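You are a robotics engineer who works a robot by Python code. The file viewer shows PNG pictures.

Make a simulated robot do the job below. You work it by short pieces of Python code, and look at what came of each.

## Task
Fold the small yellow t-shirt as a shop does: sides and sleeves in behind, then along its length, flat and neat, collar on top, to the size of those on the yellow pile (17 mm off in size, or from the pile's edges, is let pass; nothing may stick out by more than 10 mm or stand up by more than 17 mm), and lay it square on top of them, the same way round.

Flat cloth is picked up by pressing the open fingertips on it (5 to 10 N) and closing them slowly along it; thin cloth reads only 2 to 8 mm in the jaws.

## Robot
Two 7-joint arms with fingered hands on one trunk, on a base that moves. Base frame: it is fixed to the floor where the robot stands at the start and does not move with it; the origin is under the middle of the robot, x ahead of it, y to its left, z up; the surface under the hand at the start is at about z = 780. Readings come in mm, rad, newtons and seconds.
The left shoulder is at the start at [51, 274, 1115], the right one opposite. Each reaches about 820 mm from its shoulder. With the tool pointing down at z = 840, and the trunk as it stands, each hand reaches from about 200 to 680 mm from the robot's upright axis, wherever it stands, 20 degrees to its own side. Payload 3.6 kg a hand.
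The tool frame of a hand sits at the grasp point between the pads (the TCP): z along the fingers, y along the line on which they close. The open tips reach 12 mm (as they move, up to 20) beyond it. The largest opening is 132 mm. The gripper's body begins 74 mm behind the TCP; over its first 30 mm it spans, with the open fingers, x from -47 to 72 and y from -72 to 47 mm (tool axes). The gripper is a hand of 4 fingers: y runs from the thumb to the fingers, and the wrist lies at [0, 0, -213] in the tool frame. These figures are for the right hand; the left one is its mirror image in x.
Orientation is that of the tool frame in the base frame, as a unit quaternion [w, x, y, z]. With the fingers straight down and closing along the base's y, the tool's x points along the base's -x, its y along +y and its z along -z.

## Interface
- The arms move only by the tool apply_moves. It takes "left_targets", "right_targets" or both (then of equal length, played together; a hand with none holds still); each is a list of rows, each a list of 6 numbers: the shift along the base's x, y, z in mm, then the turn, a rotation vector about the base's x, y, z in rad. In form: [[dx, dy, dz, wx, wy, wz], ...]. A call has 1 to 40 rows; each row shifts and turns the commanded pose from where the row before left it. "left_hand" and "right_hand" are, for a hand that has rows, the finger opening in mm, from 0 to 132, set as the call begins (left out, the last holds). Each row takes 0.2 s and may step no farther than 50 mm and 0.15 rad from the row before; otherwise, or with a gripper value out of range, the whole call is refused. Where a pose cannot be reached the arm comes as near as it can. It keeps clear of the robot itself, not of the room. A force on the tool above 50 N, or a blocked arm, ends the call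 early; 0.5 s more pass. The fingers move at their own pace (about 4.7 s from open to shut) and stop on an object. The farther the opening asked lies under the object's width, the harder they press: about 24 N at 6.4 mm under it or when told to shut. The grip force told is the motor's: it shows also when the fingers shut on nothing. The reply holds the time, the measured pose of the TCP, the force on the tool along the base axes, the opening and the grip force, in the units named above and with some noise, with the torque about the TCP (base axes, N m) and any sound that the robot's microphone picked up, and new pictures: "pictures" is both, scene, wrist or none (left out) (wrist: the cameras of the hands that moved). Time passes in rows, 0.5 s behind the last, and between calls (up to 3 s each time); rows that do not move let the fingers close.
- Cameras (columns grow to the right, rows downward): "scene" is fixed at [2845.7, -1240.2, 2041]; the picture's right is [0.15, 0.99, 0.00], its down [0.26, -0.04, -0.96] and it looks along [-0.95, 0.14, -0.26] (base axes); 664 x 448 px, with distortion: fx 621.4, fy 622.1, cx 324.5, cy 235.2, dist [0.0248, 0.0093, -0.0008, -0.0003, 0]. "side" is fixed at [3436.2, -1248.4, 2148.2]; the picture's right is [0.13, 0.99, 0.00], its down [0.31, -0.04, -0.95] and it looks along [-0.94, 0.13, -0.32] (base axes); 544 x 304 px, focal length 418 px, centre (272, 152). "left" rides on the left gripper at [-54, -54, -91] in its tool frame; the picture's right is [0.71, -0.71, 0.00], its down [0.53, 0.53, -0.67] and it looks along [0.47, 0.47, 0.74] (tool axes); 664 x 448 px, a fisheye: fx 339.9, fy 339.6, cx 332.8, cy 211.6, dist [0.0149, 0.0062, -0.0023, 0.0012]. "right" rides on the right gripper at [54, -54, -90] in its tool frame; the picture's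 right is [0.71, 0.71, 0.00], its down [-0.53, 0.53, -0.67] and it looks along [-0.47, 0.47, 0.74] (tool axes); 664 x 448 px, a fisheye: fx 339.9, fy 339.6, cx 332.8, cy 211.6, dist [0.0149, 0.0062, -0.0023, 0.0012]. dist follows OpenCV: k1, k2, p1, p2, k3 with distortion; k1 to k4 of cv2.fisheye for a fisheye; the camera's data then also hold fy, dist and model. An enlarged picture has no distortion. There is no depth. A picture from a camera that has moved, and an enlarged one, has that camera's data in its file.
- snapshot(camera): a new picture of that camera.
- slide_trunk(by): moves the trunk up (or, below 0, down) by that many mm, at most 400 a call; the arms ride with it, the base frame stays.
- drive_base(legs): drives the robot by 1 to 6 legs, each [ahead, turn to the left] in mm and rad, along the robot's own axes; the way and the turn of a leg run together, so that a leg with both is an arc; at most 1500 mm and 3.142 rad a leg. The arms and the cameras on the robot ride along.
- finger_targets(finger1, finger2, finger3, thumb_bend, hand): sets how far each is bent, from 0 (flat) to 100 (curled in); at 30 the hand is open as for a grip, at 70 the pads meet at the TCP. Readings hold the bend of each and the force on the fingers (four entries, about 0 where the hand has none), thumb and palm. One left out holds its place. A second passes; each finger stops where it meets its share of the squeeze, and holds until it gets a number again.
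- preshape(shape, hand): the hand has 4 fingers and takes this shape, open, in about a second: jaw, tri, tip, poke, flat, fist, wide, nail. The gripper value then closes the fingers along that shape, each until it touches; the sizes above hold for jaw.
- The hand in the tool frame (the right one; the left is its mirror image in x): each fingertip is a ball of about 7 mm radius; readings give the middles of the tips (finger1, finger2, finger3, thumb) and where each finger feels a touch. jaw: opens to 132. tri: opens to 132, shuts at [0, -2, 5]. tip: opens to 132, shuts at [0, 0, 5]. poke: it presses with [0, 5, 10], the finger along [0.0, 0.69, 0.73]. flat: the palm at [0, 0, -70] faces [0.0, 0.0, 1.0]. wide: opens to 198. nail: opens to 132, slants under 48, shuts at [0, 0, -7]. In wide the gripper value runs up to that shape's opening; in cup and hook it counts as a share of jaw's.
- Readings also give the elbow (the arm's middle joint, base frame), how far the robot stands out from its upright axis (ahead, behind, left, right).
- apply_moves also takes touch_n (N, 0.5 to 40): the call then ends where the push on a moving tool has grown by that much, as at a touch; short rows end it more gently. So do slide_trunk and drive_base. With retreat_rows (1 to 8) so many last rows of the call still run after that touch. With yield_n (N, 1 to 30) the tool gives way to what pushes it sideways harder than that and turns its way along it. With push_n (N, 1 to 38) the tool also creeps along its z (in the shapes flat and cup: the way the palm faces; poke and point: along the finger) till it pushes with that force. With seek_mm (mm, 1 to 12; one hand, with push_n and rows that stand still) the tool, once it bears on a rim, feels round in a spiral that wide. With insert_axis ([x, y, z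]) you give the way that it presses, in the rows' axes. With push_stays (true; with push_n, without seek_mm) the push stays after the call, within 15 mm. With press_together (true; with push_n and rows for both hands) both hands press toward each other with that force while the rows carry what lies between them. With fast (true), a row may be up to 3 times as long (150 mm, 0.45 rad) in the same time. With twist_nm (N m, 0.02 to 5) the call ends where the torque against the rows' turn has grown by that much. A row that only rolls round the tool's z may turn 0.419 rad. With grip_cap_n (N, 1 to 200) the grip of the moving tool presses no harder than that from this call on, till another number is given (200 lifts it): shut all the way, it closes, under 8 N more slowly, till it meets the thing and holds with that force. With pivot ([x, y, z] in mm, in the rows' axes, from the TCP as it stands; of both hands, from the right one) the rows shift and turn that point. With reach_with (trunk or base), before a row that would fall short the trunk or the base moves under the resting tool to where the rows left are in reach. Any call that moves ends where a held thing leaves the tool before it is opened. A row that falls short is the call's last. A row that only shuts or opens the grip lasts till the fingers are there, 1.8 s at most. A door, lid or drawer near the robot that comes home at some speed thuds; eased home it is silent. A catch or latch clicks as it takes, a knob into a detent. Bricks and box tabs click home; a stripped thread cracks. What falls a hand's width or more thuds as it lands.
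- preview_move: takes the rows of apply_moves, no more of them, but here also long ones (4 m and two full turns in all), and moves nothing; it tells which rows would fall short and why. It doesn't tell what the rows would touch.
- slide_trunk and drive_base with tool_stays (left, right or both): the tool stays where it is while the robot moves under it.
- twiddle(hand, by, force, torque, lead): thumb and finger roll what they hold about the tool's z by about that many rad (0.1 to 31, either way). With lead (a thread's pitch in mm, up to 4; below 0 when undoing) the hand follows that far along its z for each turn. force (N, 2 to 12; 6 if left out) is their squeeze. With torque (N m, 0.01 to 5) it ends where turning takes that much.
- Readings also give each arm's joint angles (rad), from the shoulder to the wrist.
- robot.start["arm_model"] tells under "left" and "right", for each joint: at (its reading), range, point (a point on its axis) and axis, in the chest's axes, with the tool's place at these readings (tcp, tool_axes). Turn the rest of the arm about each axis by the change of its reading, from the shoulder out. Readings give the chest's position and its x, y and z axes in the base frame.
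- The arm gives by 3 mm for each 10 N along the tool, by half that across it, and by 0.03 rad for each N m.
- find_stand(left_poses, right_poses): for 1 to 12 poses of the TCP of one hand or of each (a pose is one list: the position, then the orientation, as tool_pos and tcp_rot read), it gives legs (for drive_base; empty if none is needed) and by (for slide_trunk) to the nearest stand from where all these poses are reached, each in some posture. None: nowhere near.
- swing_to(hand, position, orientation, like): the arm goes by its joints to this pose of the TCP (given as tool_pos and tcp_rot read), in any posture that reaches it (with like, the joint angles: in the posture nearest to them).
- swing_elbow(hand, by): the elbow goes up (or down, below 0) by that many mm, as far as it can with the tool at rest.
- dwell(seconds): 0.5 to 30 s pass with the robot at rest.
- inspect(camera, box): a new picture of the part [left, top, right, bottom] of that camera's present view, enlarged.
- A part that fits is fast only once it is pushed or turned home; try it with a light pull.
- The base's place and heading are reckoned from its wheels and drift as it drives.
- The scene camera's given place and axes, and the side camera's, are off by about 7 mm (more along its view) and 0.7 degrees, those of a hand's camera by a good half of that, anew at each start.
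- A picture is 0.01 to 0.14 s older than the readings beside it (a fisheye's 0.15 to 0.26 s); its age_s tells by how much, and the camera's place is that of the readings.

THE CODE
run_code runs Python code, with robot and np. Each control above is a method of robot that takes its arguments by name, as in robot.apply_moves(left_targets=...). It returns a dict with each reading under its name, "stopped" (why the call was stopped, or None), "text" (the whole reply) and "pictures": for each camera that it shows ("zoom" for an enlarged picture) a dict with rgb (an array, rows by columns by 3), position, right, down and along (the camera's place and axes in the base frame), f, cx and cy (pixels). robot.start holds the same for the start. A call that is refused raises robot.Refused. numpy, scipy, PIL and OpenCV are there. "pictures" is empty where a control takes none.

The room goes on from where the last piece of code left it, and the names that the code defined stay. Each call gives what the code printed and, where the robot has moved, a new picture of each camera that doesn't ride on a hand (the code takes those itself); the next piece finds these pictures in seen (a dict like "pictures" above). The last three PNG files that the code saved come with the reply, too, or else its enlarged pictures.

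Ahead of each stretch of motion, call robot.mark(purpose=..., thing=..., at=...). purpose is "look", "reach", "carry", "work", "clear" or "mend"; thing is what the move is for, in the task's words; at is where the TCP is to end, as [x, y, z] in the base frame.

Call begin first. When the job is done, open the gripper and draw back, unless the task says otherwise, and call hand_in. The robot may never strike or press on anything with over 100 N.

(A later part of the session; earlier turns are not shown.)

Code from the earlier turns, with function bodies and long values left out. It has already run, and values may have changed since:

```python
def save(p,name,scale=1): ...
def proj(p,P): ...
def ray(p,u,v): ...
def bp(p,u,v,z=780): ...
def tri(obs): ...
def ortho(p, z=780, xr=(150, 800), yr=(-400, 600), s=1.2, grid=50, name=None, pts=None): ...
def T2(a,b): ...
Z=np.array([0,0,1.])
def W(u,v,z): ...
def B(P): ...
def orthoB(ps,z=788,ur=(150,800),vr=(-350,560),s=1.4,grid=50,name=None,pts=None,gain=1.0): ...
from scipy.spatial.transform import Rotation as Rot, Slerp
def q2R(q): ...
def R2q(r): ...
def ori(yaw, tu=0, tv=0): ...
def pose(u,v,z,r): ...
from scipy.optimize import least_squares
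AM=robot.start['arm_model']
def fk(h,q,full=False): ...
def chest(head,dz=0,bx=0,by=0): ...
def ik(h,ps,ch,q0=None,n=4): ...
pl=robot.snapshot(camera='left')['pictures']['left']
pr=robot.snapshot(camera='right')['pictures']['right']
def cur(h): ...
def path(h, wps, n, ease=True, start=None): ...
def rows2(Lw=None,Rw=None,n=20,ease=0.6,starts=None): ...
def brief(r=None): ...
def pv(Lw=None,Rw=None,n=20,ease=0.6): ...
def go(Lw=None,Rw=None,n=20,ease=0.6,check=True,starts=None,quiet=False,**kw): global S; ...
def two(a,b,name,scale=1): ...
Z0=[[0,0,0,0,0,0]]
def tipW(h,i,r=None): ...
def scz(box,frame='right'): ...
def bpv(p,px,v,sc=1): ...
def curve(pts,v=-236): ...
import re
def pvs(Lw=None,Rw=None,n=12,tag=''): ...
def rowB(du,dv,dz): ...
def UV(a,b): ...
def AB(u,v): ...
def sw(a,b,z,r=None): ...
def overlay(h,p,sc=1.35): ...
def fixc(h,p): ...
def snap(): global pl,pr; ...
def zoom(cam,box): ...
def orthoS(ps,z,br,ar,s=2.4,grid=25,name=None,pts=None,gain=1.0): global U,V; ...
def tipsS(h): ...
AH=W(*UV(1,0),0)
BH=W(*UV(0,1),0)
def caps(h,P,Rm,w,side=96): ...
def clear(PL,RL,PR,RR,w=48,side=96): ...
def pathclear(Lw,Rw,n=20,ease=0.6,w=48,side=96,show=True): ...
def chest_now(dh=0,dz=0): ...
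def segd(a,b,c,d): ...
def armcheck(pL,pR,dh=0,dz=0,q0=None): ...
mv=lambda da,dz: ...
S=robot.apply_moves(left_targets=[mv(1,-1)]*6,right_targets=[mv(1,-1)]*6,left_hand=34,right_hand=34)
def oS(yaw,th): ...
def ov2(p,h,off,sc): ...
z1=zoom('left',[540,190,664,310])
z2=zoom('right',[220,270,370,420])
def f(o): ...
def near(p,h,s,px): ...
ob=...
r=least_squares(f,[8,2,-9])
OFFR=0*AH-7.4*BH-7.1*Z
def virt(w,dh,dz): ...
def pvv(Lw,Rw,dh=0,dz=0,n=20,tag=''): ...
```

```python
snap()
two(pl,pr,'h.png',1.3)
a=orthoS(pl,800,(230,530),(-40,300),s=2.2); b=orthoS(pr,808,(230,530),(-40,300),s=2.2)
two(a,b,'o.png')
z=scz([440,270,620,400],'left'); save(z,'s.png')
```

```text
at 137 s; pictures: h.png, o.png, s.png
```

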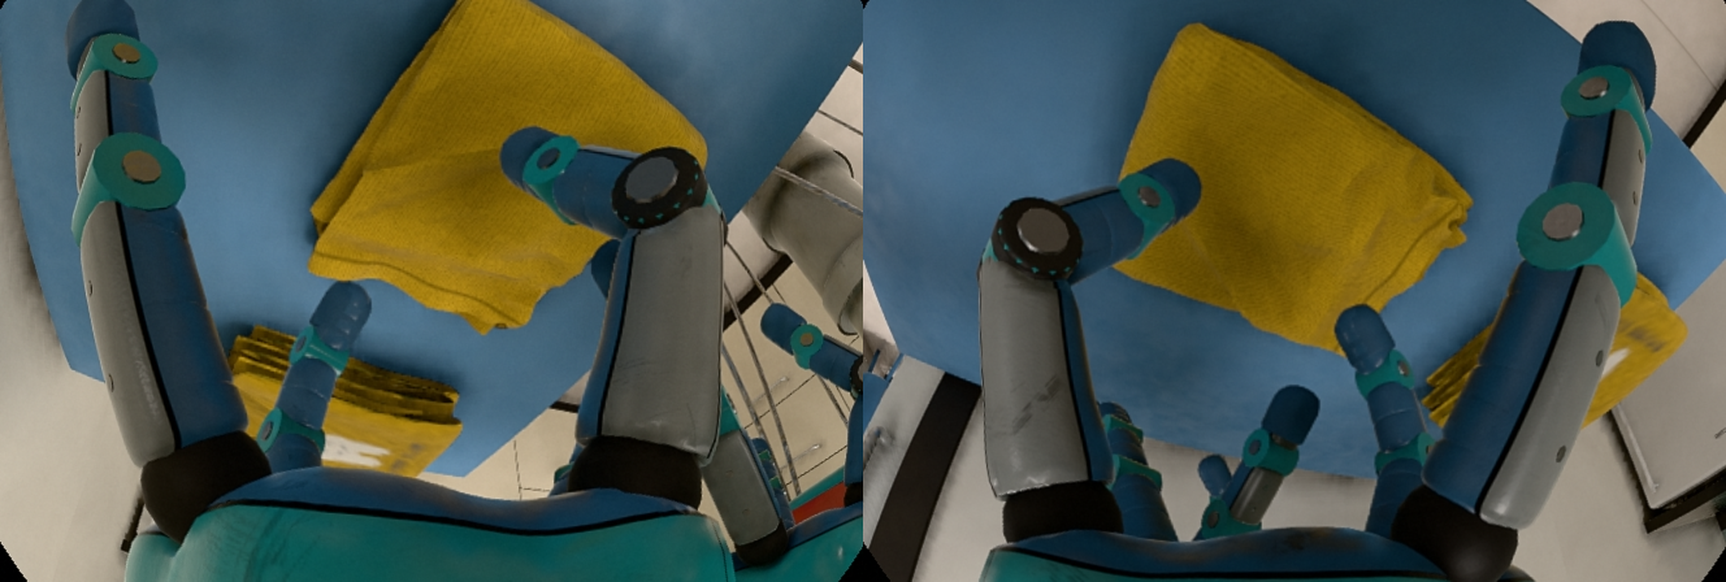

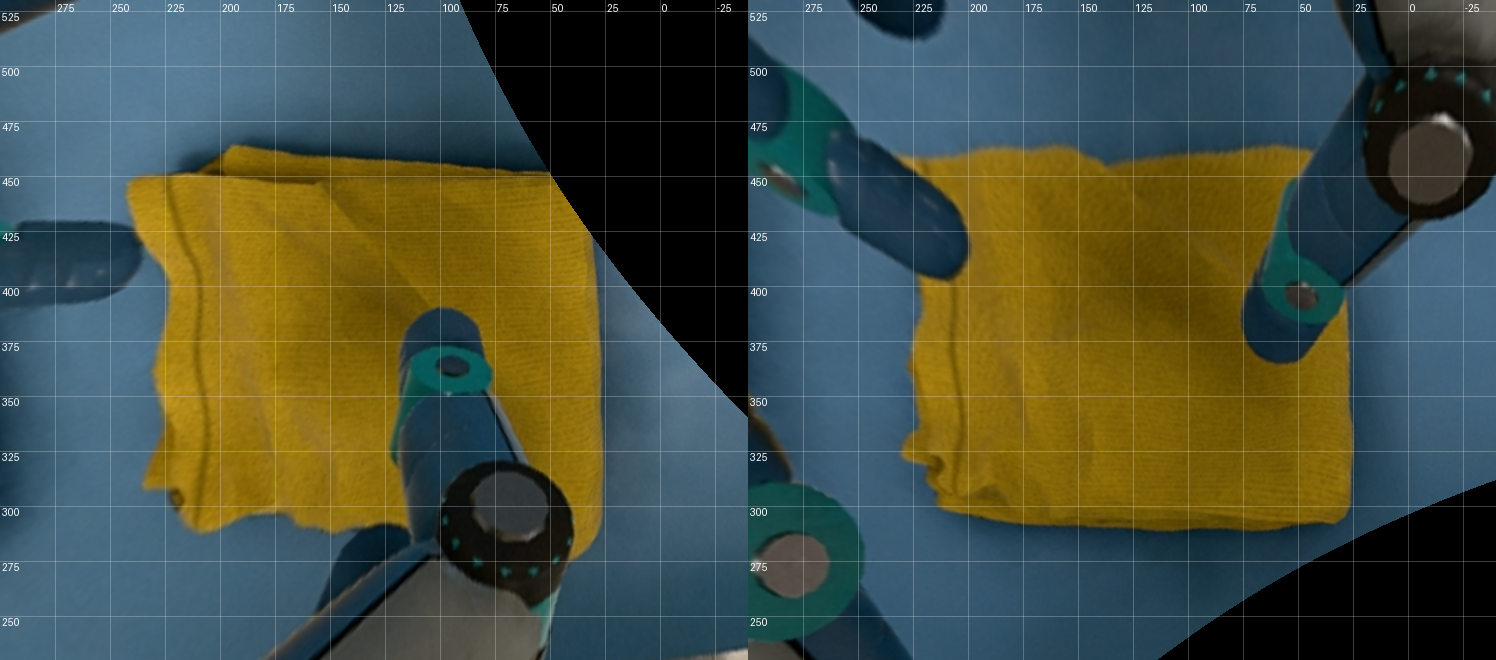

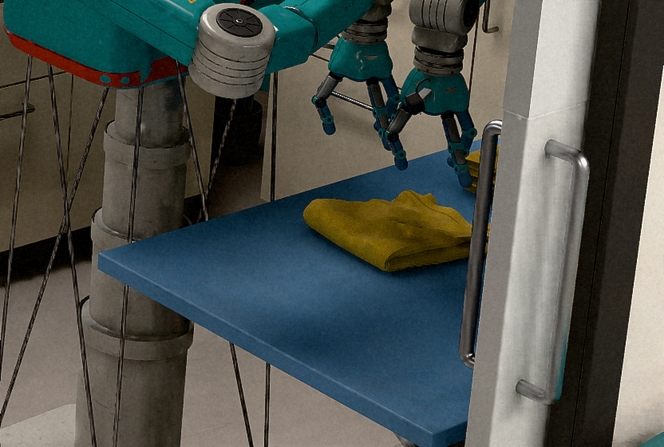

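```python
def dirv(d): return np.array([np.cos(np.radians(d)),np.sin(np.radians(d))])
def oT(phi,tau,off=-14,mix=0.0):
    # finger2 side toward phi+off; fingers lean by tau toward phi+off*mix
    d=dirv(phi+off*mix); return ori(phi+off,tau*d[0],tau*d[1])
def pair(u,v,z,phi,tau,half=64,off=-14,mix=0.0,ro=(7.3,7.1),hd=-8):
    e=dirv(phi-90)*half; r=oT(phi,tau,off,mix); o=dirv(hd)*ro[0]
    return (u+e[0],v+e[1],z,r),(u-e[0]+o[0],v-e[1]+o[1],z+ro[1],r)
def P2(lst): return [p[0] for p in lst],[p[1] for p in lst]
c=UV(34,368)
for tau in (15,22,30):
  for dz in (0,-60,-90):
    Lw,Rw=P2([pair(*c,850,82,tau,mix=1),pair(*c,800,82,tau,mix=1)])
    pvv(Lw,Rw,0,dz,n=8,tag=f'pick tau {tau}')
print()
for dh in (0.7,0.85,1.0,1.15):
  for dz in (0,-90):
    h=-8+np.degrees(dh)
    Lw,Rw=P2([pair(540,363,1075,180,-10,hd=h),pair(430,363,975,180,-35,hd=h),pair(318,363,856,180,-55,hd=h)])
    pvv(Lw,Rw,dh,dz,n=24,tag='lay')
```

```text
pick tau 15 dh=0 dz=0: every row is in reach
pick tau 15 dh=0 dz=-60: every row is in reach
pick tau 15 dh=0 dz=-90: every row is in reach
pick tau 22 dh=0 dz=0: every row is in reach
pick tau 22 dh=0 dz=-60: every row is in reach
pick tau 22 dh=0 dz=-90: every row is in reach
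pick tau 30 dh=0 dz=0: left hand would fall short: row 8 (row 8: the arm would meet the robot's body; short by 20.0 mm and 0.0 rad; the last pose is in reach with the trunk moved by -300.0 mm)
pick tau 30 dh=0 dz=-60: every row is in reach
pick tau 30 dh=0 dz=-90: every row is in reach

lay dh=0.7 dz=0: left hand would fall short: row 5, 6, 7, 8, 9, 10, 11, 12, 13, 14, 15 (row 5: the arm is stretched; short by 30.0 mm and 0.07 rad; another posture of the arm reaches the last pose) | right hand would fall short: row 15, 22, 23, 24 (row 15: the arm would meet the other arm; short by 10.0 mm and 0.035 rad; the last pose is in reach with the trunk moved by -400.0 mm)
lay dh=0.7 dz=-90: left hand would fall short: row 4, 5, 6, 7, 8, 9, 10, 11, 12, 13, 14, 15, 16 (row 4: the arm is stretched; short by 4.0 mm and 0.0 rad; another posture of the arm reaches the last pose) | right hand would fall short: row 10, 11, 12, 13, 14, 16, 23, 24 (row 10: the arm is stretched; short by 14.0 mm and 0.07 rad; the last pose is in reach with the trunk moved by -350.0 mm)
lay dh=0.85 dz=0: left hand would fall short: row 4, 5, 6, 7, 8, 9, 10, 11, 12, 13, 14, 15, 16, 17 (row 4: the arm would meet the robot's body; short by 34.0 mm and 0.052 rad; another posture of the arm reaches the last pose) | right hand would fall short: row 16, 24 (row 16: the arm would meet the other arm; short by 12.0 mm and 0.035 rad; the last pose is in reach with the trunk moved by -300.0 mm)
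lay dh=0.85 dz=-90: left hand would fall short: row 4, 5, 6, 7, 8, 9, 10, 11, 12, 13, 14, 15, 16, 17 (row 4: the arm would meet the robot's body; short by 40.0 mm and 0.052 rad; another posture of the arm reaches the last pose) | right hand would fall short: row 17 (row 17: the arm would meet the other arm; short by 17.0 mm and 0.035 rad; the last pose is in reach with the trunk moved by -250.0 mm)
lay dh=1.0 dz=0: left hand would fall short: row 3, 4, 5, 6, 7, 8, 9, 10, 11, 12, 13, 14, 15, 16, 17, 18 (row 3: the arm would meet the robot's body; short by 14.0 mm and 0.017 rad; another posture of the arm reaches the last pose) | right hand would fall short: row 18 (row 18: the arm would meet the other arm; short by 29.0 mm and 0.07 rad; the last pose is in reach with the trunk moved by -250.0 mm)
lay dh=1.0 dz=-90: left hand would fall short: row 3, 4, 5, 6, 7, 8, 9, 10, 11, 12, 13, 14, 15, 16, 17, 18 (row 3: the arm would meet the robot's body; short by 18.0 mm and 0.017 rad; another posture of the arm reaches the last pose) | right hand would fall short: row 18 (row 18: the arm would meet the other arm; short by 4.0 mm and 0.017 rad; the last pose is in reach with the trunk moved by -200.0 mm)
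lay dh=1.15 dz=0: left hand would fall short: row 3, 4, 5, 6, 7, 8, 9, 10, 11, 12, 13, 14, 15, 16, 17, 18, 19, 20 (row 3: the arm would meet the robot's body; short by 31.0 mm and 0.017 rad; another posture of the arm reaches the last pose)
lay dh=1.15 dz=-90: left hand would fall short: row 3, 4, 5, 6, 7, 8, 9, 10, 11, 12, 13, 14, 15, 16, 17, 18, 19, 20 (row 3: the arm would meet the robot's body; short by 36.0 mm and 0.017 rad; another posture of the arm reaches the last pose)
at 137 s; pictures: scene, side
```

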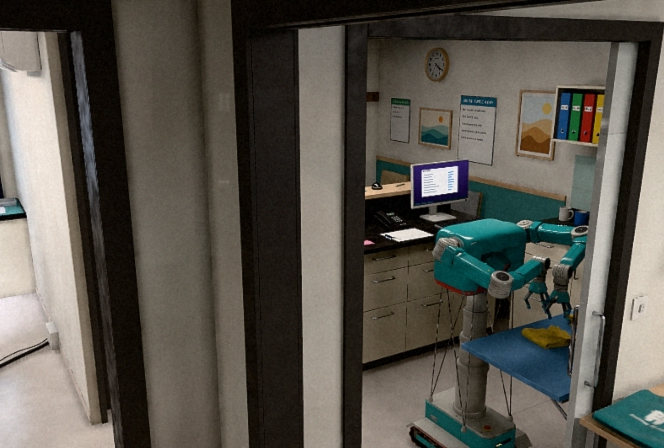

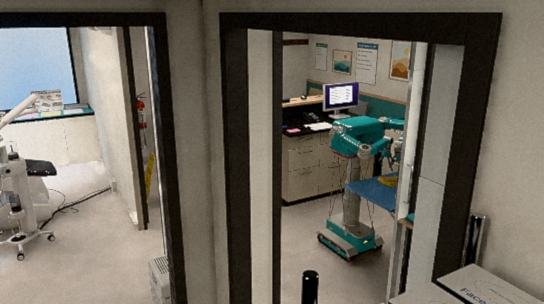

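```python
for h in ('left','right'):
    print(h,np.round(AM[h]['range'],2).tolist()); print(np.round(AM[h]['point']).tolist())
def chk(pp,dh,dz,q0=None):
    return armcheck(pose(*pp[0]),pose(*pp[1]),dh,dz,q0)
def chain(lst,dh,dz):
    q0=None
    for pp in lst:
        o=chk(pp,dh,dz,q0); q0={h:o[h][1] for h in o}
    return o
for dh in (0.7,0.9):
  for dz in (0,):
    h=-8+np.degrees(dh)
    print('---',dh,dz)
    c0=np.array([49,-22])+dirv(2+np.degrees(dh))*400
    o=chain([pair(*c0,1060,82+np.degrees(dh),0,hd=h),pair(450,330,1075,160,-25,hd=h),pair(540,363,1075,180,-40,hd=h),pair(430,363,975,180,-45,hd=h),pair(318,363,856,180,-55,hd=h)],dh,dz)
    print({k:o[k][1].round(2) for k in o})
```

```text
left [[-1.15, 2.97], [-0.4, 2.57], [-2.57, 2.57], [0.03, 2.51], [-2.86, 2.86], [-2.01, 2.01], [-3.0, 3.0]]
[[19.0, 214.0, 2.0], [36.0, 274.0, 30.0], [73.0, 348.0, 75.0], [180.0, 504.0, 187.0], [256.0, 453.0, 218.0], [382.0, 307.0, 251.0], [385.0, 307.0, 196.0]]
right [[-1.15, 2.97], [-0.4, 2.57], [-2.57, 2.57], [0.03, 2.51], [-2.86, 2.86], [-2.01, 2.01], [-3.0, 3.0]]
[[19.0, -215.0, 2.0], [36.0, -274.0, 31.0], [113.0, -284.0, 82.0], [298.0, -280.0, 202.0], [361.0, -213.0, 233.0], [452.0, -43.0, 265.0], [455.0, -42.0, 210.0]]
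--- 0.7 0
dh 0.70 err 0 0 j2 0.31 0.33 j4 1.01 1.63 j7 -0.94 0.41 | Lfore-Rhand 85 Rfore-Lhand 121 fore-fore 85 elbows [ 117.  343. 1276.] [ 456.   -6. 1183.]
dh 0.70 err 0 0 j2 0.38 0.25 j4 0.71 1.05 j7 -0.69 -0.73 | Lfore-Rhand 109 Rfore-Lhand 122 fore-fore 109 elbows [ 102.  374. 1248.] [ 416.   24. 1243.]
dh 0.70 err 0 0 j2 0.25 0.31 j4 0.46 0.96 j7 -0.48 -1.18 | Lfore-Rhand 121 Rfore-Lhand 124 fore-fore 121 elbows [ 126.  345. 1226.] [ 429.   14. 1246.]
dh 0.70 err 0 0 j2 0.74 0.12 j4 1.43 1.15 j7 0.15 -0.81 | Lfore-Rhand 124 Rfore-Lhand 124 fore-fore 124 elbows [  -2.  463. 1183.] [ 396.   42. 1192.]
dh 0.70 err 0 0 j2 0.9 -0.33 j4 1.74 0.8 j7 0.3 -0.62 | Lfore-Rhand 124 Rfore-Lhand 124 fore-fore 124 elbows [-134.  466. 1052.] [ 276.   70. 1102.]
{'left': array([ 0.81,  0.9 , -1.13,  1.74, -2.48,  0.45,  0.3 ]), 'right': array([ 1.48, -0.33, -1.72,  0.8 ,  0.85, -1.76, -0.62])}
--- 0.9 0
dh 0.90 err 0 0 j2 0.31 0.33 j4 1.01 1.63 j7 -0.94 0.41 | Lfore-Rhand 85 Rfore-Lhand 121 fore-fore 85 elbows [  44.  349. 1276.] [ 445.   75. 1183.]
dh 0.90 err 21 0 j2 -0.02 0.53 j4 0.19 1.36 j7 -0.99 -0.5 | Lfore-Rhand 87 Rfore-Lhand 102 fore-fore 87 elbows [ 103.  278. 1232.] [ 475.   46. 1250.]
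dh 0.90 err 34 0 j2 -0.05 0.63 j4 0.19 1.32 j7 -0.69 -0.98 | Lfore-Rhand 110 Rfore-Lhand 110 fore-fore 110 elbows [ 105.  276. 1212.] [ 492.   27. 1259.]
dh 0.90 err 0 0 j2 0.41 0.37 j4 1.09 1.42 j7 -0.35 -0.62 | Lfore-Rhand 123 Rfore-Lhand 123 fore-fore 123 elbows [  11.  389. 1227.] [ 446.   74. 1202.]
dh 0.90 err 0 0 j2 0.58 -0.1 j4 1.48 1.07 j7 -0.59 -0.43 | Lfore-Rhand 123 Rfore-Lhand 123 fore-fore 123 elbows [ -49.  426. 1194.] [ 326.  111. 1109.]
{'left': array([ 1.58,  0.58, -2.16,  1.48, -0.91, -0.28, -0.59]), 'right': array([ 1.45, -0.1 , -1.72,  1.07,  0.93, -1.89, -0.43])}
at 137 s; pictures: none, as the robot has not moved
```

```python
def pvm(seq,n=36,tag=''):
    Lw=[virt(p[0],dh,dz) for p,dh,dz in seq]; Rw=[virt(p[1],dh,dz) for p,dh,dz in seq]
    # per-segment rows so that row numbers map to segments
    P={h:cur(h) for h in ('left','right')}; rows={'left_targets':[],'right_targets':[]}; k=n//len(seq)
    for h,ws in (('left',Lw),('right',Rw)):
        p,r=P[h]
        for w in ws:
            dp=W(*(np.array(w[:3])-p))/k; dw=(w[3]*r.inv()).as_rotvec()/k
            rows[h+'_targets']+=[[float(x) for x in np.r_[dp,dw]]]*k
            p,r=np.array(w[:3]),w[3]
    t=robot.preview_move(**rows)['text']
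    t=' | '.join(l for l in t.split('\n') if 'fingertips' not in l)
    t=re.sub(r'; with reach_with[^)]*','',t); t=re.sub(r'; (the last pose|another posture)[^)]*','',t)
    print(tag,f'[{k}/seg]',t[:330])
c=UV(34,368)
for dz in (0,-90):
  for dh in (0.5,0.6,0.7,0.8):
    for t1,t2 in ((-40,-45),(-55,-60)):
        h=-8+np.degrees(dh)
        seq=[(pair(*c,800,82,20,mix=1),0,dz),(pair(430,60,1070,110,-10),0,dz),(pair(540,363,1070,180,t1,hd=h),dh,dz),(pair(430,363,975,180,(t1+t2)/2,hd=h),dh,dz),(pair(318,363,856,180,t2,hd=h),dh,dz)]
        pvm(seq,35,f'dz {dz} dh {dh} t {t1},{t2}')
```

```text
dz 0 dh 0.5 t -40,-45 [7/seg] right hand would fall short: row 20, 21, 24, 25, 26, 27, 28, 29, 30, 31, 32, 33, 34, 35 (row 20: the arm would meet the robot's body; short by 37.0 mm and 0.122 rad; no clear posture reaches the last pose from here; it does with the tool turned by [0.349, 0.227, 0.314] rad about the base axes)
dz 0 dh 0.5 t -55,-60 [7/seg] right hand would fall short: row 19, 20, 21, 22, 23, 24, 25, 26, 27, 28, 29, 30, 31, 32, 33, 34, 35 (row 19: the arm would meet the robot's body; short by 35.0 mm and 0.14 rad; no clear posture reaches the last pose from here)
dz 0 dh 0.6 t -40,-45 [7/seg] right hand would fall short: row 29, 31, 32, 33, 34, 35 (row 29: the arm would meet the robot's body; short by 12.0 mm and 0.0 rad; no clear posture reaches the last pose from here; it does with the tool turned by [0.367, 0.192, 0.314] rad about the base axes)
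dz 0 dh 0.6 t -55,-60 [7/seg] right hand would fall short: row 26, 29, 30, 31, 32, 33, 34, 35 (row 26: the arm would meet the robot's body; short by 18.0 mm and 0.0 rad; no clear posture reaches the last pose from here; it does with the tool turned by [0.279, 0.209, 0.384] rad about the base axes)
dz 0 dh 0.7 t -40,-45 [7/seg] right hand would fall short: row 33, 34, 35 (row 33: the arm would meet the robot's body; short by 22.0 mm and 0.0 rad)
dz 0 dh 0.7 t -55,-60 [7/seg] right hand would fall short: row 30, 32, 33, 34, 35 (row 30: the arm would meet the robot's body; short by 23.0 mm and 0.0 rad)
dz 0 dh 0.8 t -40,-45 [7/seg] left hand would fall short: row 21 (row 21: the arm is stretched; short by 33.0 mm and 0.087 rad) | right hand would fall short: row 35 (row 35: the arm would meet the robot's body; short by 12.0 mm and 0.0 rad)
dz 0 dh 0.8 t -55,-60 [7/seg] right hand would fall short: row 32, 34, 35 (row 32: the arm would meet the robot's body; short by 12.0 mm and 0.0 rad)
dz -90 dh 0.5 t -40,-45 [7/seg] right hand would fall short: row 18, 19, 20, 21, 25, 26, 27, 28, 29, 30, 31, 32, 33, 34, 35 (row 18: the arm would meet the robot's body; short by 28.0 mm and 0.087 rad; no clear posture reaches the last pose from here; it does with the tool turned by [0.349, 0.227, 0.314] rad about the base axes)
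dz -90 dh 0.5 t -55,-60 [7/seg] right hand would fall short: row 17, 18, 19, 20, 21, 23, 24, 25, 26, 27, 28, 29, 30, 31, 32, 33, 34, 35 (row 17: the arm would meet the robot's body; short by 18.0 mm and 0.07 rad; no clear posture reaches the last pose from here)
dz -90 dh 0.6 t -40,-45 [7/seg] right hand would fall short: row 21, 30, 31, 32, 33, 34, 35 (row 21: the arm would meet the robot's body; short by 10.0 mm and 0.035 rad; no clear posture reaches the last pose from here; it does with the tool turned by [0.192, 0.105, 0.157] rad about the base axes)
dz -90 dh 0.6 t -55,-60 [7/seg] right hand would fall short: row 27, 30, 31, 32, 33, 34, 35 (row 27: the arm would meet the robot's body; short by 21.0 mm and 0.0 rad; no clear posture reaches the last pose from here; it does with the tool turned by [0.175, 0.489, 0.105] rad about the base axes)
dz -90 dh 0.7 t -40,-45 [7/seg] left hand would fall short: row 21 (row 21: the arm is stretched; short by 10.0 mm and 0.035 rad) | right hand would fall short: row 33, 35 (row 33: the arm would meet the robot's body; short by 12.0 mm and 0.0 rad)
dz -90 dh 0.7 t -55,-60 [7/seg] right hand would fall short: row 30, 32, 33, 34, 35 (row 30: the arm would meet the robot's body; short by 12.0 mm and 0.0 rad; no clear posture reaches the last pose from here; it does with the tool turned by [0.297, 0.192, 0.384] rad about the base axes)
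dz -90 dh 0.8 t -40,-45 [7/seg] left hand would fall short: row 20, 21 (row 20: the arm is stretched; short by 19.0 mm and 0.052 rad)
dz -90 dh 0.8 t -55,-60 [7/seg] right hand would fall short: row 33, 34, 35 (row 33: the arm would meet the robot's body; short by 10.0 mm and 0.0 rad)
at 137 s; pictures: scene, side
```

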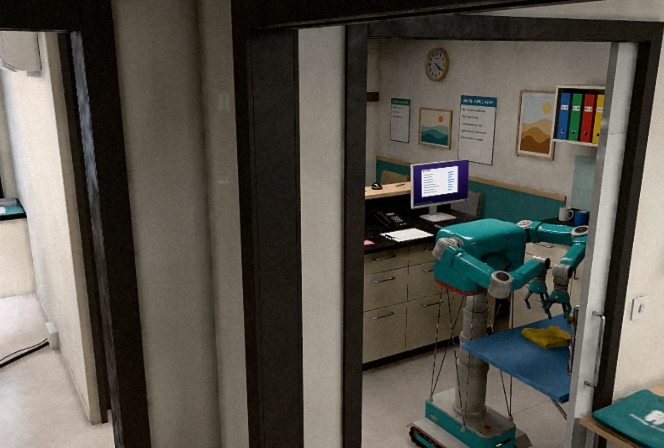

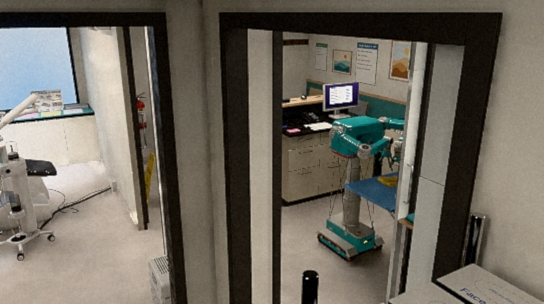

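```python
for dz in (-90,-140):
  for dh in (0.8,0.87,0.94):
    for t1,t2,mx in ((-60,-45,0),(-60,-55,0),(-60,-55,-0.5)):
        h=-8+np.degrees(dh)
        seq=[(pair(*c,800,82,20,mix=1),0,dz),(pair(430,60,1070,110,-10),0,dz),(pair(545,363,1060,180,t1,hd=h,mix=mx),dh,dz),(pair(430,363,975,180,(t1+t2)/2,hd=h,mix=mx),dh,dz),(pair(308,365,852,180,t2,hd=h,mix=mx),dh,dz)]
        pvm(seq,35,f'dz {dz} dh {dh} t {t1},{t2} mix {mx}')
z=zoom('scene',[400,200,620,448]); save(z,'s.png',1.6)
```

```text
dz -90 dh 0.8 t -60,-45 mix 0 [7/seg] right hand would fall short: row 35 (row 35: the arm would meet the robot's body; short by 12.0 mm and 0.017 rad)
dz -90 dh 0.8 t -60,-55 mix 0 [7/seg] right hand would fall short: row 33, 34, 35 (row 33: the arm would meet the robot's body; short by 12.0 mm and 0.0 rad)
dz -90 dh 0.8 t -60,-55 mix -0.5 [7/seg] right hand would fall short: row 35 (row 35: the arm would meet the robot's body; short by 22.0 mm and 0.0 rad)
dz -90 dh 0.87 t -60,-45 mix 0 [7/seg] every row is in reach
dz -90 dh 0.87 t -60,-55 mix 0 [7/seg] right hand would fall short: row 35 (row 35: the arm would meet the robot's body; short by 25.0 mm and 0.0 rad)
dz -90 dh 0.87 t -60,-55 mix -0.5 [7/seg] every row is in reach
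dz -90 dh 0.94 t -60,-45 mix 0 [7/seg] left hand would fall short: row 21, 22 (row 21: the arm would meet the robot's body; short by 37.0 mm and 0.105 rad)
dz -90 dh 0.94 t -60,-55 mix 0 [7/seg] left hand would fall short: row 21, 22 (row 21: the arm would meet the robot's body; short by 37.0 mm and 0.105 rad)
dz -90 dh 0.94 t -60,-55 mix -0.5 [7/seg] left hand would fall short: row 21 (row 21: the arm is stretched; short by 22.0 mm and 0.07 rad)
dz -140 dh 0.8 t -60,-45 mix 0 [7/seg] right hand would fall short: row 35 (row 35: the arm would meet the robot's body; short by 23.0 mm and 0.017 rad)
dz -140 dh 0.8 t -60,-55 mix 0 [7/seg] right hand would fall short: row 33, 35 (row 33: the arm would meet the robot's body; short by 25.0 mm and 0.0 rad)
dz -140 dh 0.8 t -60,-55 mix -0.5 [7/seg] right hand would fall short: row 34 (row 34: the arm would meet the robot's body; short by 12.0 mm and 0.0 rad)
dz -140 dh 0.87 t -60,-45 mix 0 [7/seg] left hand would fall short: row 21 (row 21: the arm is stretched; short by 17.0 mm and 0.052 rad)
dz -140 dh 0.87 t -60,-55 mix 0 [7/seg] left hand would fall short: row 21 (row 21: the arm is stretched; short by 17.0 mm and 0.052 rad) | right hand would fall short: row 35 (row 35: the arm would meet the robot's body; short by 23.0 mm and 0.0 rad)
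dz -140 dh 0.87 t -60,-55 mix -0.5 [7/seg] every row is in reach
dz -140 dh 0.94 t -60,-45 mix 0 [7/seg] left hand would fall short: row 20, 21, 22 (row 20: the arm is stretched; short by 9.0 mm and 0.017 rad)
dz -140 dh 0.94 t -60,-55 mix 0 [7/seg] left hand would fall short: row 20, 21, 22 (row 20: the arm is stretched; short by 9.0 mm and 0.017 rad)
dz -140 dh 0.94 t -60,-55 mix -0.5 [7/seg] left hand would fall short: row 21, 22 (row 21: the arm would meet the robot's body; short by 37.0 mm and 0.105 rad)
at 137 s; pictures: scene, side, s.png
```

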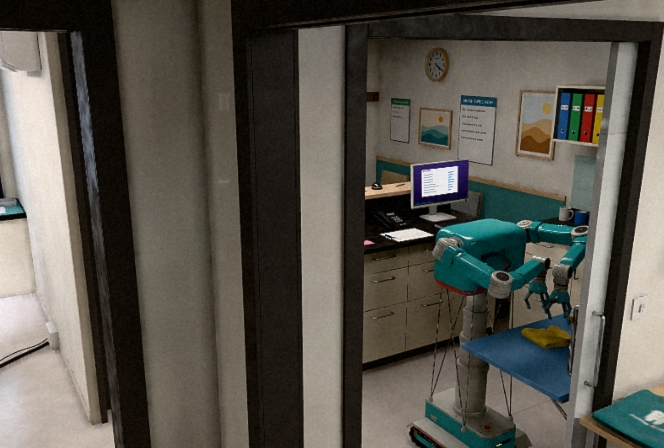

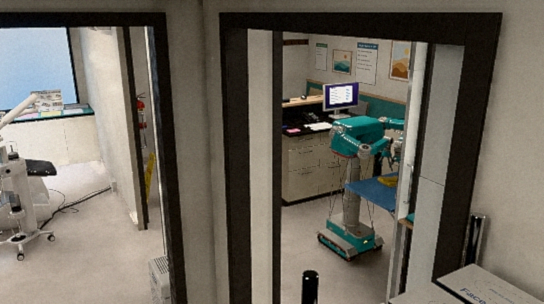

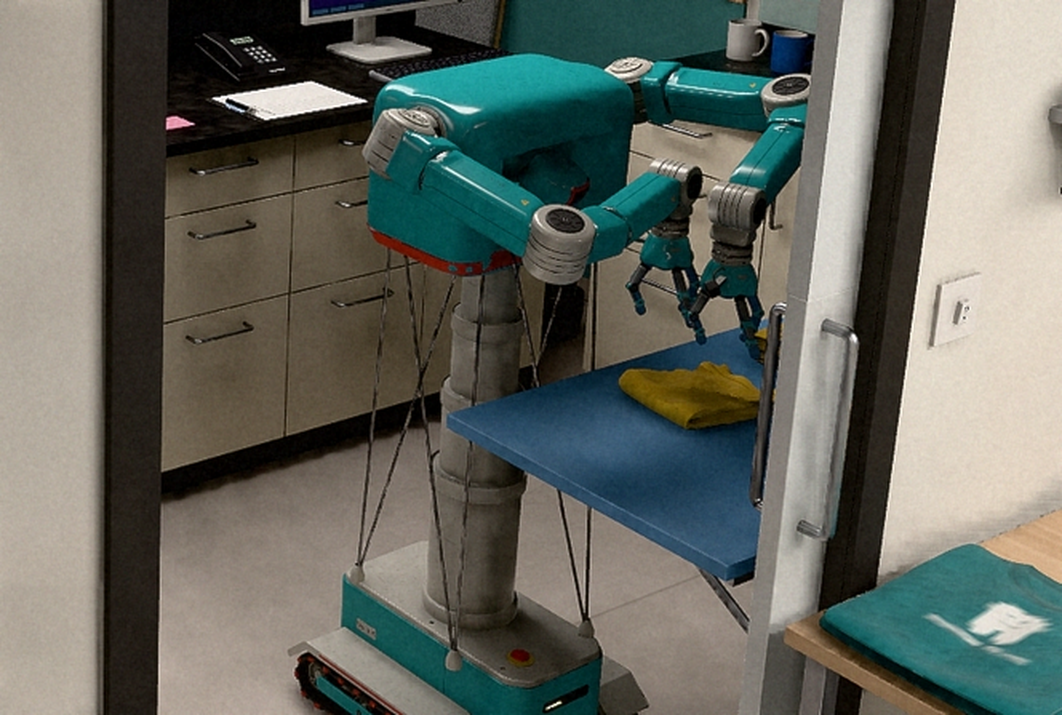

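```python
rL=oT(82,20,mix=0.3); rR=oT(82,20,mix=1)
Lw=[sw(32,432,932,rL)]; Rw=[sw(27,311,939,rR)]
o=pathclear(Lw,Rw,n=8,w=32,side=96)
print(clear(W(*Lw[0][:3]),rL,W(*Rw[0][:3]),rR,10,77))
armcheck(pose(*Lw[0]),pose(*Rw[0]))
pvs(Lw,Rw,n=8,tag='now')
pvv([sw(32,432,840,rL),sw(32,432,795,rL)],[sw(27,311,847,rR),sw(27,311,802,rR)],0,-90,n=10)
if min(o)[0]>5:
    robot.mark(purpose='reach',thing='fold edge of the folded yellow t-shirt',at=[float(x) for x in W(*UV(32,432),798)])
    go(Lw,Rw,n=8,left_hand=33,right_hand=33)
    S=robot.slide_trunk(by=-90); brief()
    snap(); two(pl,pr,'h.png',1.3)
    a=orthoS(pl,795,(270,500),(-40,140),s=3,pts=None); b=orthoS(pr,802,(270,500),(-40,140),s=3)
    two(a,b,'o.png')
    z=scz([490,320,570,375],'left'); save(z,'s.png',1.4)
    print(np.round(tipsS('left')),np.round(tipsS('right')))
```

```text
[16.6, 16.1, 15.1, 14.0, 12.8, 11.7, 10.8, 10.1, 9.8] (9.8, 'thb', 'f-x') (9.8, 'thb', 'f-x')
(15.7, 'f+x', 'f-x')
dh 0.00 err 0 0 j2 0.09 0.49 j4 1.22 2.23 j7 -0.57 0.65 | Lfore-Rhand 121 Rfore-Lhand 127 fore-fore 122 elbows [ 331.  158. 1233.] [ 339. -358. 1065.]
now every row is in reach
 dh=0 dz=-90: every row is in reach
t 139.1 stopped: None
  left [432.9 -27.9 931.7] yaw 67.4 z [ 0.07  0.34 -0.94] F [ 0.4 -0.1 -0.1] w 32.2 grip 0.1 ff [0.0, 0.0, 0.0, 0.0, 0.0, 0.0]
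     tips [[-95.6, 0.1, -9.0], [0.0, 23.5, 4.9], [95.9, 0.2, -8.3], [0.3, -22.5, 4.6]] q [ 1.82  0.09 -1.71  1.23 -1.39  1.5  -0.56]
  right [311.2 -16.  939. ] yaw 67.8 z [ 0.13  0.31 -0.94] F [0.7 0.8 0.6] w 33.9 grip 0.0 ff [0.0, 0.0, 0.1, 0.0, 0.1, 0.1]
     tips [[93.3, -0.2, -6.3], [-0.3, 23.6, 5.3], [-96.5, 0.0, -8.8], [0.5, -23.1, 5.0]] q [ 1.13  0.5  -1.12  2.23  1.08 -1.56  0.68]
t 140.7 stopped: None
  left [432.3 -28.3 843.6] yaw 67.5 z [ 0.07  0.34 -0.94] F [ 0.3 -0.2 -0.1] w 32.2 grip 0.0 ff [0.0, 0.1, 0.0, 0.0, 0.0, 0.0]
     tips [[-95.6, 0.1, -9.0], [0.0, 23.5, 4.9], [95.9, 0.2, -8.3], [0.3, -22.5, 4.6]] q [ 1.81  0.12 -1.64  1.26 -1.46  1.56 -0.52]
  right [311.2 -16.2 850.4] yaw 67.8 z [ 0.13  0.31 -0.94] F [0.9 0.5 0.7] w 33.9 grip 0.1 ff [0.1, 0.1, 0.0, 0.0, 0.0, 0.0]
     tips [[92.2, 0.0, -6.5], [-0.3, 23.6, 5.3], [-96.5, 0.0, -8.8], [0.5, -23.1, 5.0]] q [ 1.14  0.49 -1.1   2.25  1.07 -1.59  0.69]
[[525.   7.]
 [438.  55.]
 [339.  52.]
 [427.  13.]] [[220.  48.]
 [317.  50.]
 [403.   1.]
 [305.   8.]]
at 141 s; pictures: scene, side, h.png, o.png, s.png
```

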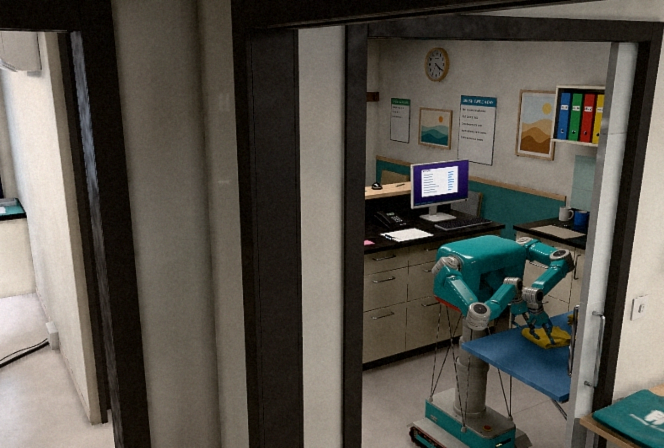

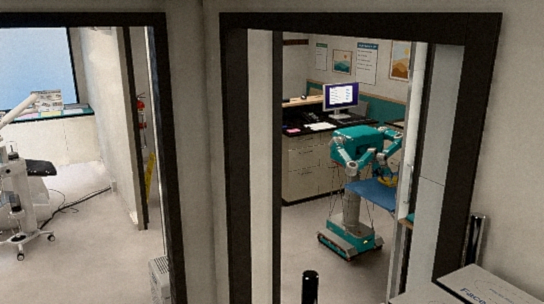

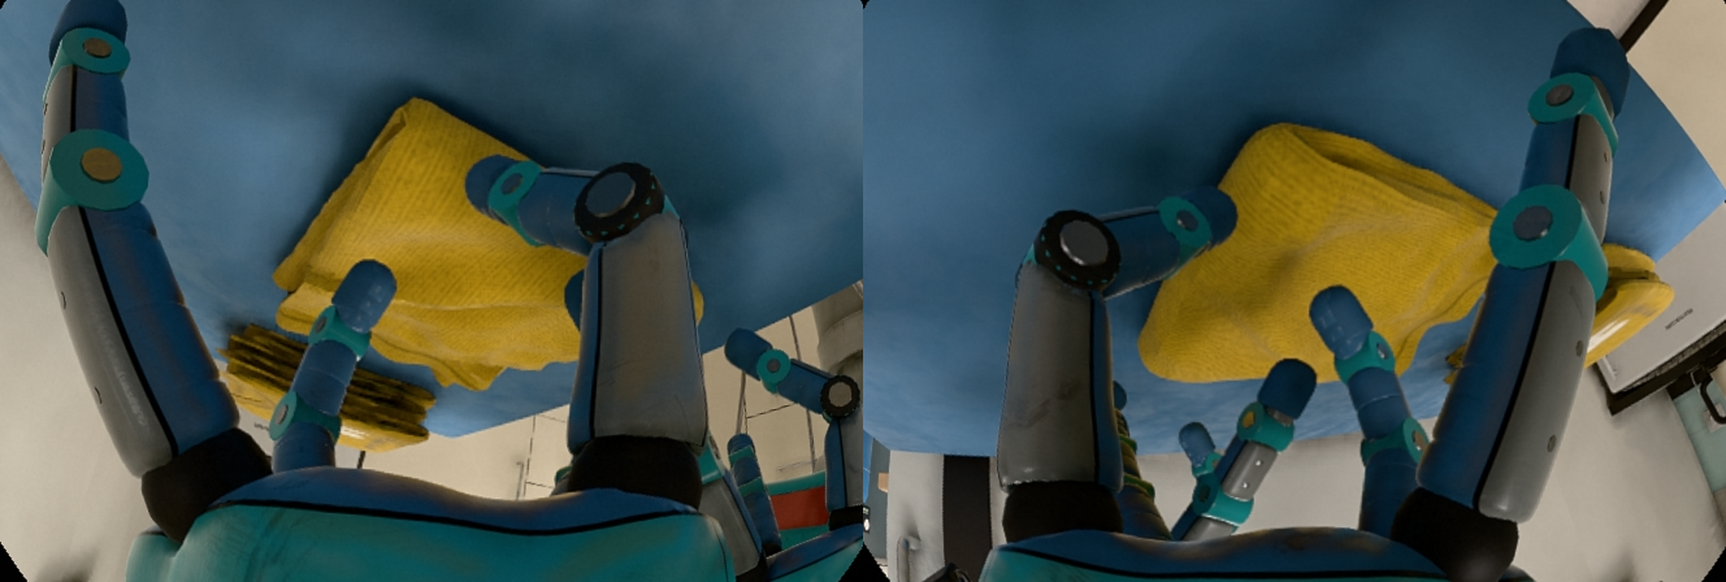

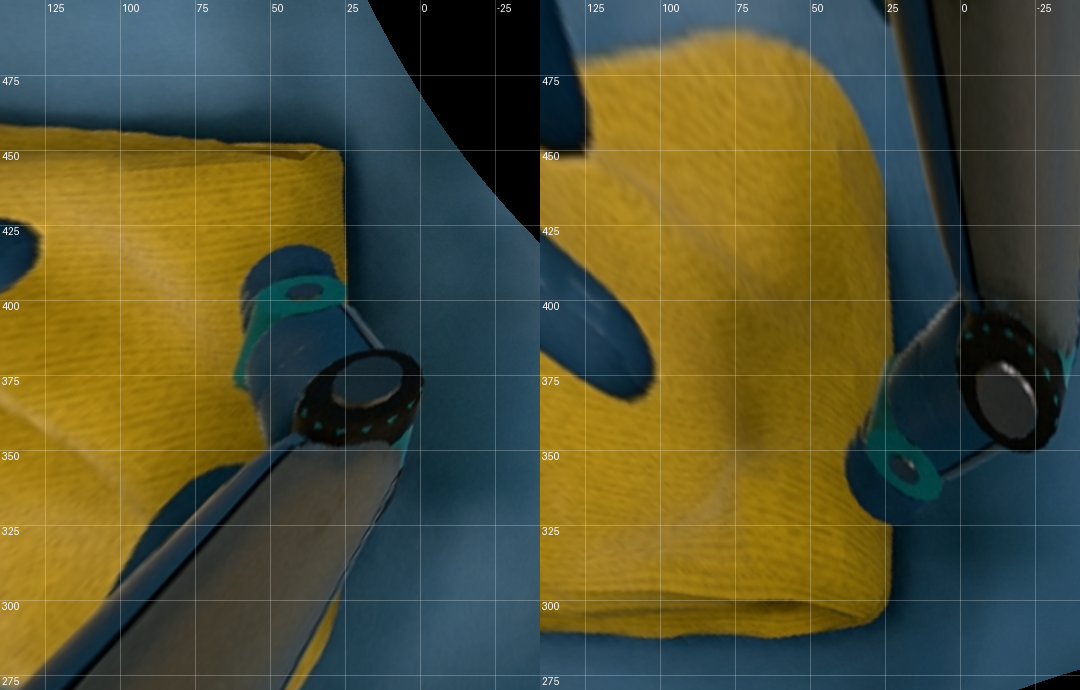

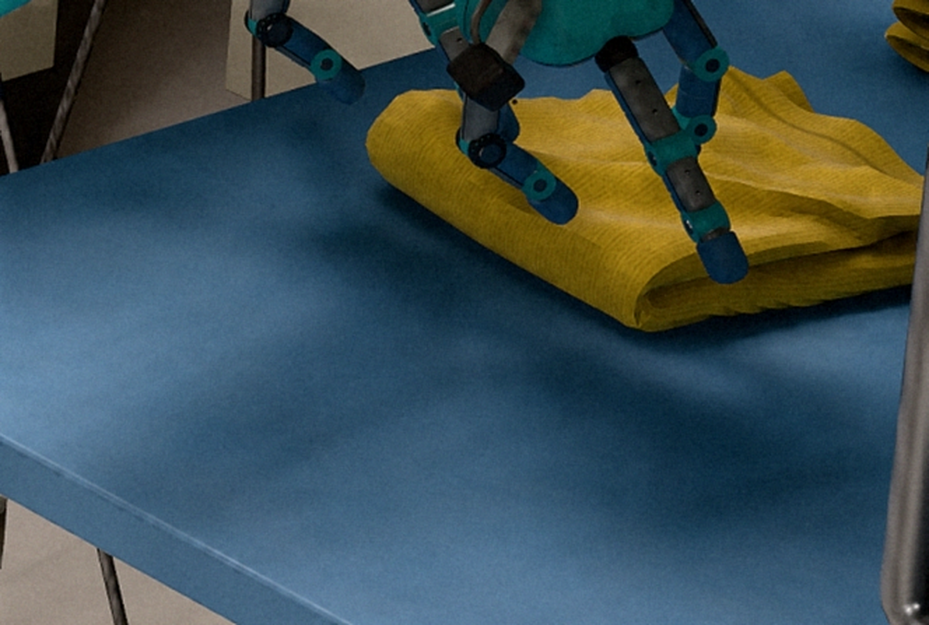

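```python
Lw=[sw(25,432,822,rL),sw(27,432,801,rL)]; Rw=[sw(21,311,829,rR),sw(23,311,809,rR)]
go(Lw,Rw,n=7)
S=robot.apply_moves(left_targets=[Z0]*4,right_targets=[Z0]*4,push_n=7); brief()
snap(); two(pl,pr,'h.png',1.3)
z=scz([500,330,565,374],'left'); save(z,'s.png',1.4)
print(np.round(tipsS('left')),np.round(tipsS('right')))
print([[round(tipW(h,i)[2],1) for i in range(4)] for h in ('left','right')])
```

```text
t 142.5 stopped: None
  left [432.  -33.  799.8] yaw 67.5 z [ 0.07  0.34 -0.94] F [ 0.4 -0.3  0.3] w 32.2 grip 0.0 ff [0.0, 0.0, 0.0, 0.0, 0.0, 0.0]
     tips [[-96.0, -0.3, -9.9], [0.0, 23.5, 4.9], [95.9, 0.2, -8.3], [0.3, -22.5, 4.6]] q [ 1.74  0.06 -1.69  1.2  -1.5   1.5  -0.53]
  right [312.1 -20.6 807.2] yaw 67.8 z [ 0.13  0.32 -0.94] F [0.8 0.2 0.7] w 33.9 grip 0.1 ff [0.1, 0.0, 0.1, 0.0, 0.0, 0.0]
     tips [[92.2, 0.0, -6.5], [-0.3, 23.6, 5.3], [-96.5, 0.0, -8.8], [0.5, -23.1, 5.0]] q [ 1.06  0.51 -1.18  2.23  0.95 -1.52  0.65]
Traceback (most recent call last):
  File "code69", line 3, in <module>
    S=robot.apply_moves(left_targets=[Z0]*4,right_targets=[Z0]*4,push_n=7); brief()
Refused: a row must be a list of 6 entries
at 143 s; pictures: scene, side
```

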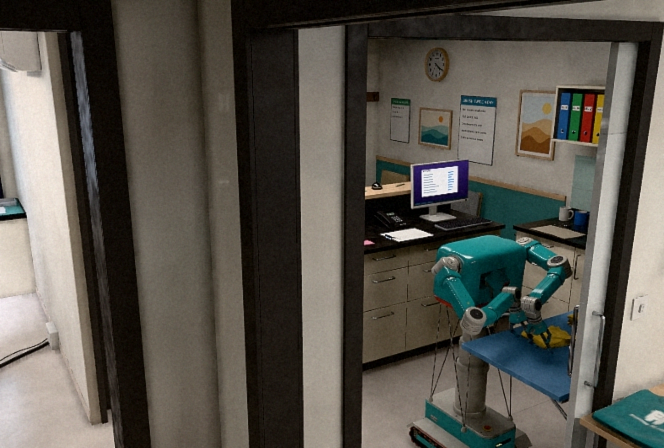

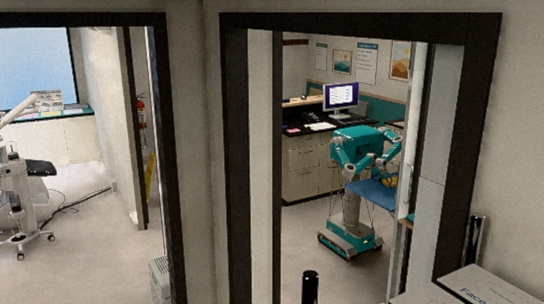

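```python
print(Z0)
snap(); two(pl,pr,'h.png',1.3)
z=scz([500,330,565,374],'left'); save(z,'s.png',1.4)
print(np.round(tipsS('left')),np.round(tipsS('right')))
print([[round(tipW(h,i)[2],1) for i in range(4)] for h in ('left','right')])
```

```text
[[0, 0, 0, 0, 0, 0]]
[[525.   2.]
 [438.  51.]
 [339.  47.]
 [427.   9.]] [[222.  44.]
 [318.  46.]
 [405.  -3.]
 [307.   4.]]
[[np.float64(803.4), np.float64(803.2), np.float64(813.2), np.float64(787.9)], [np.float64(813.3), np.float64(810.3), np.float64(815.5), np.float64(794.6)]]
at 143 s; pictures: h.png, s.png
```

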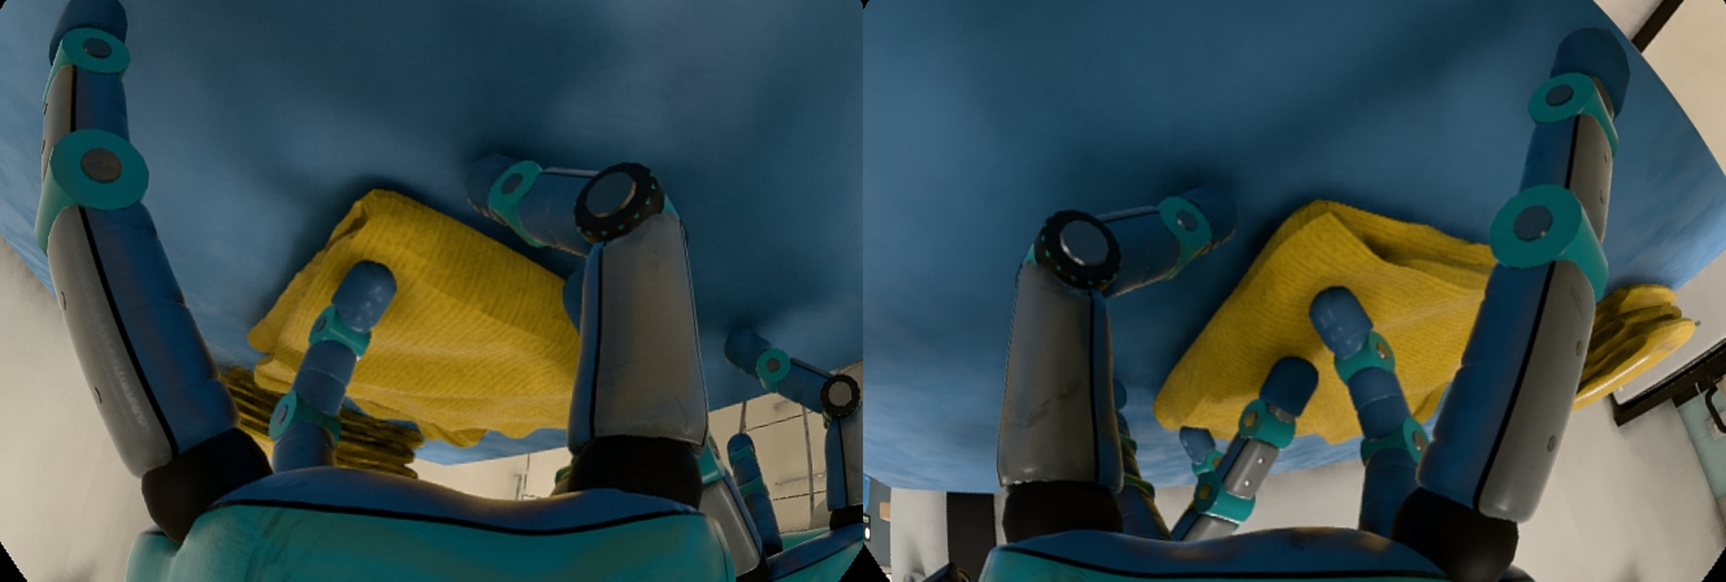

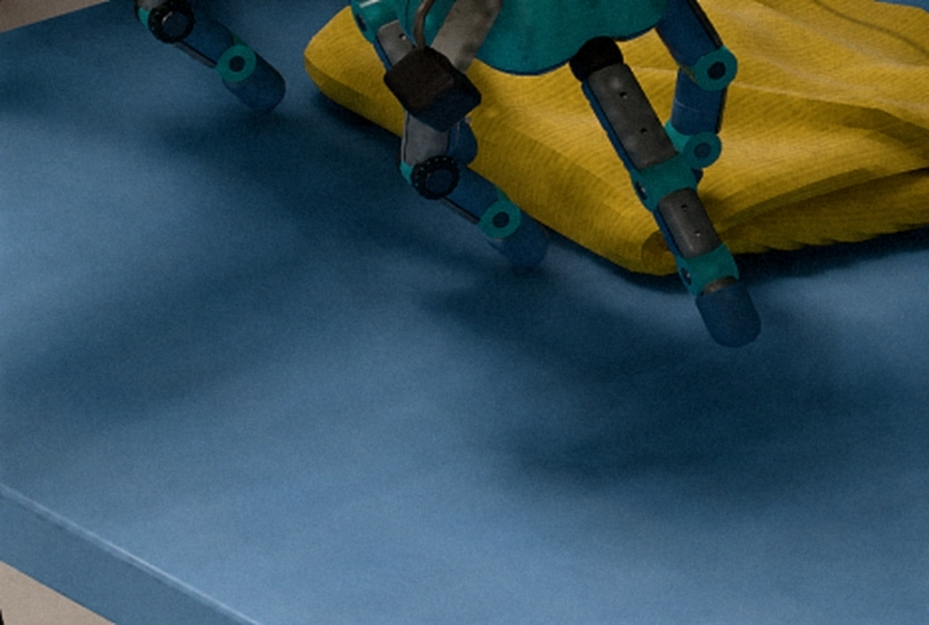

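```python
tl=[(t[0],t[1]) for t in tipsS('left')]; tr=[(t[0],t[1]) for t in tipsS('right')]
a=orthoS(pl,788,(340,480),(-20,100),s=5,pts=tl,gain=1.5,grid=10); b=orthoS(pr,797,(270,410),(-20,100),s=5,pts=tr,gain=1.5,grid=10)
two(a,b,'o.png')
za=zoom('left',[220,90,420,290]); zb=zoom('right',[230,90,430,290]); 
for q in (za,zb): q['rgb']=np.clip(np.asarray(q['rgb'])*1.6,0,255)
two(za,zb,'z.png',1.3)
```

```text
at 143 s; pictures: o.png, z.png
```

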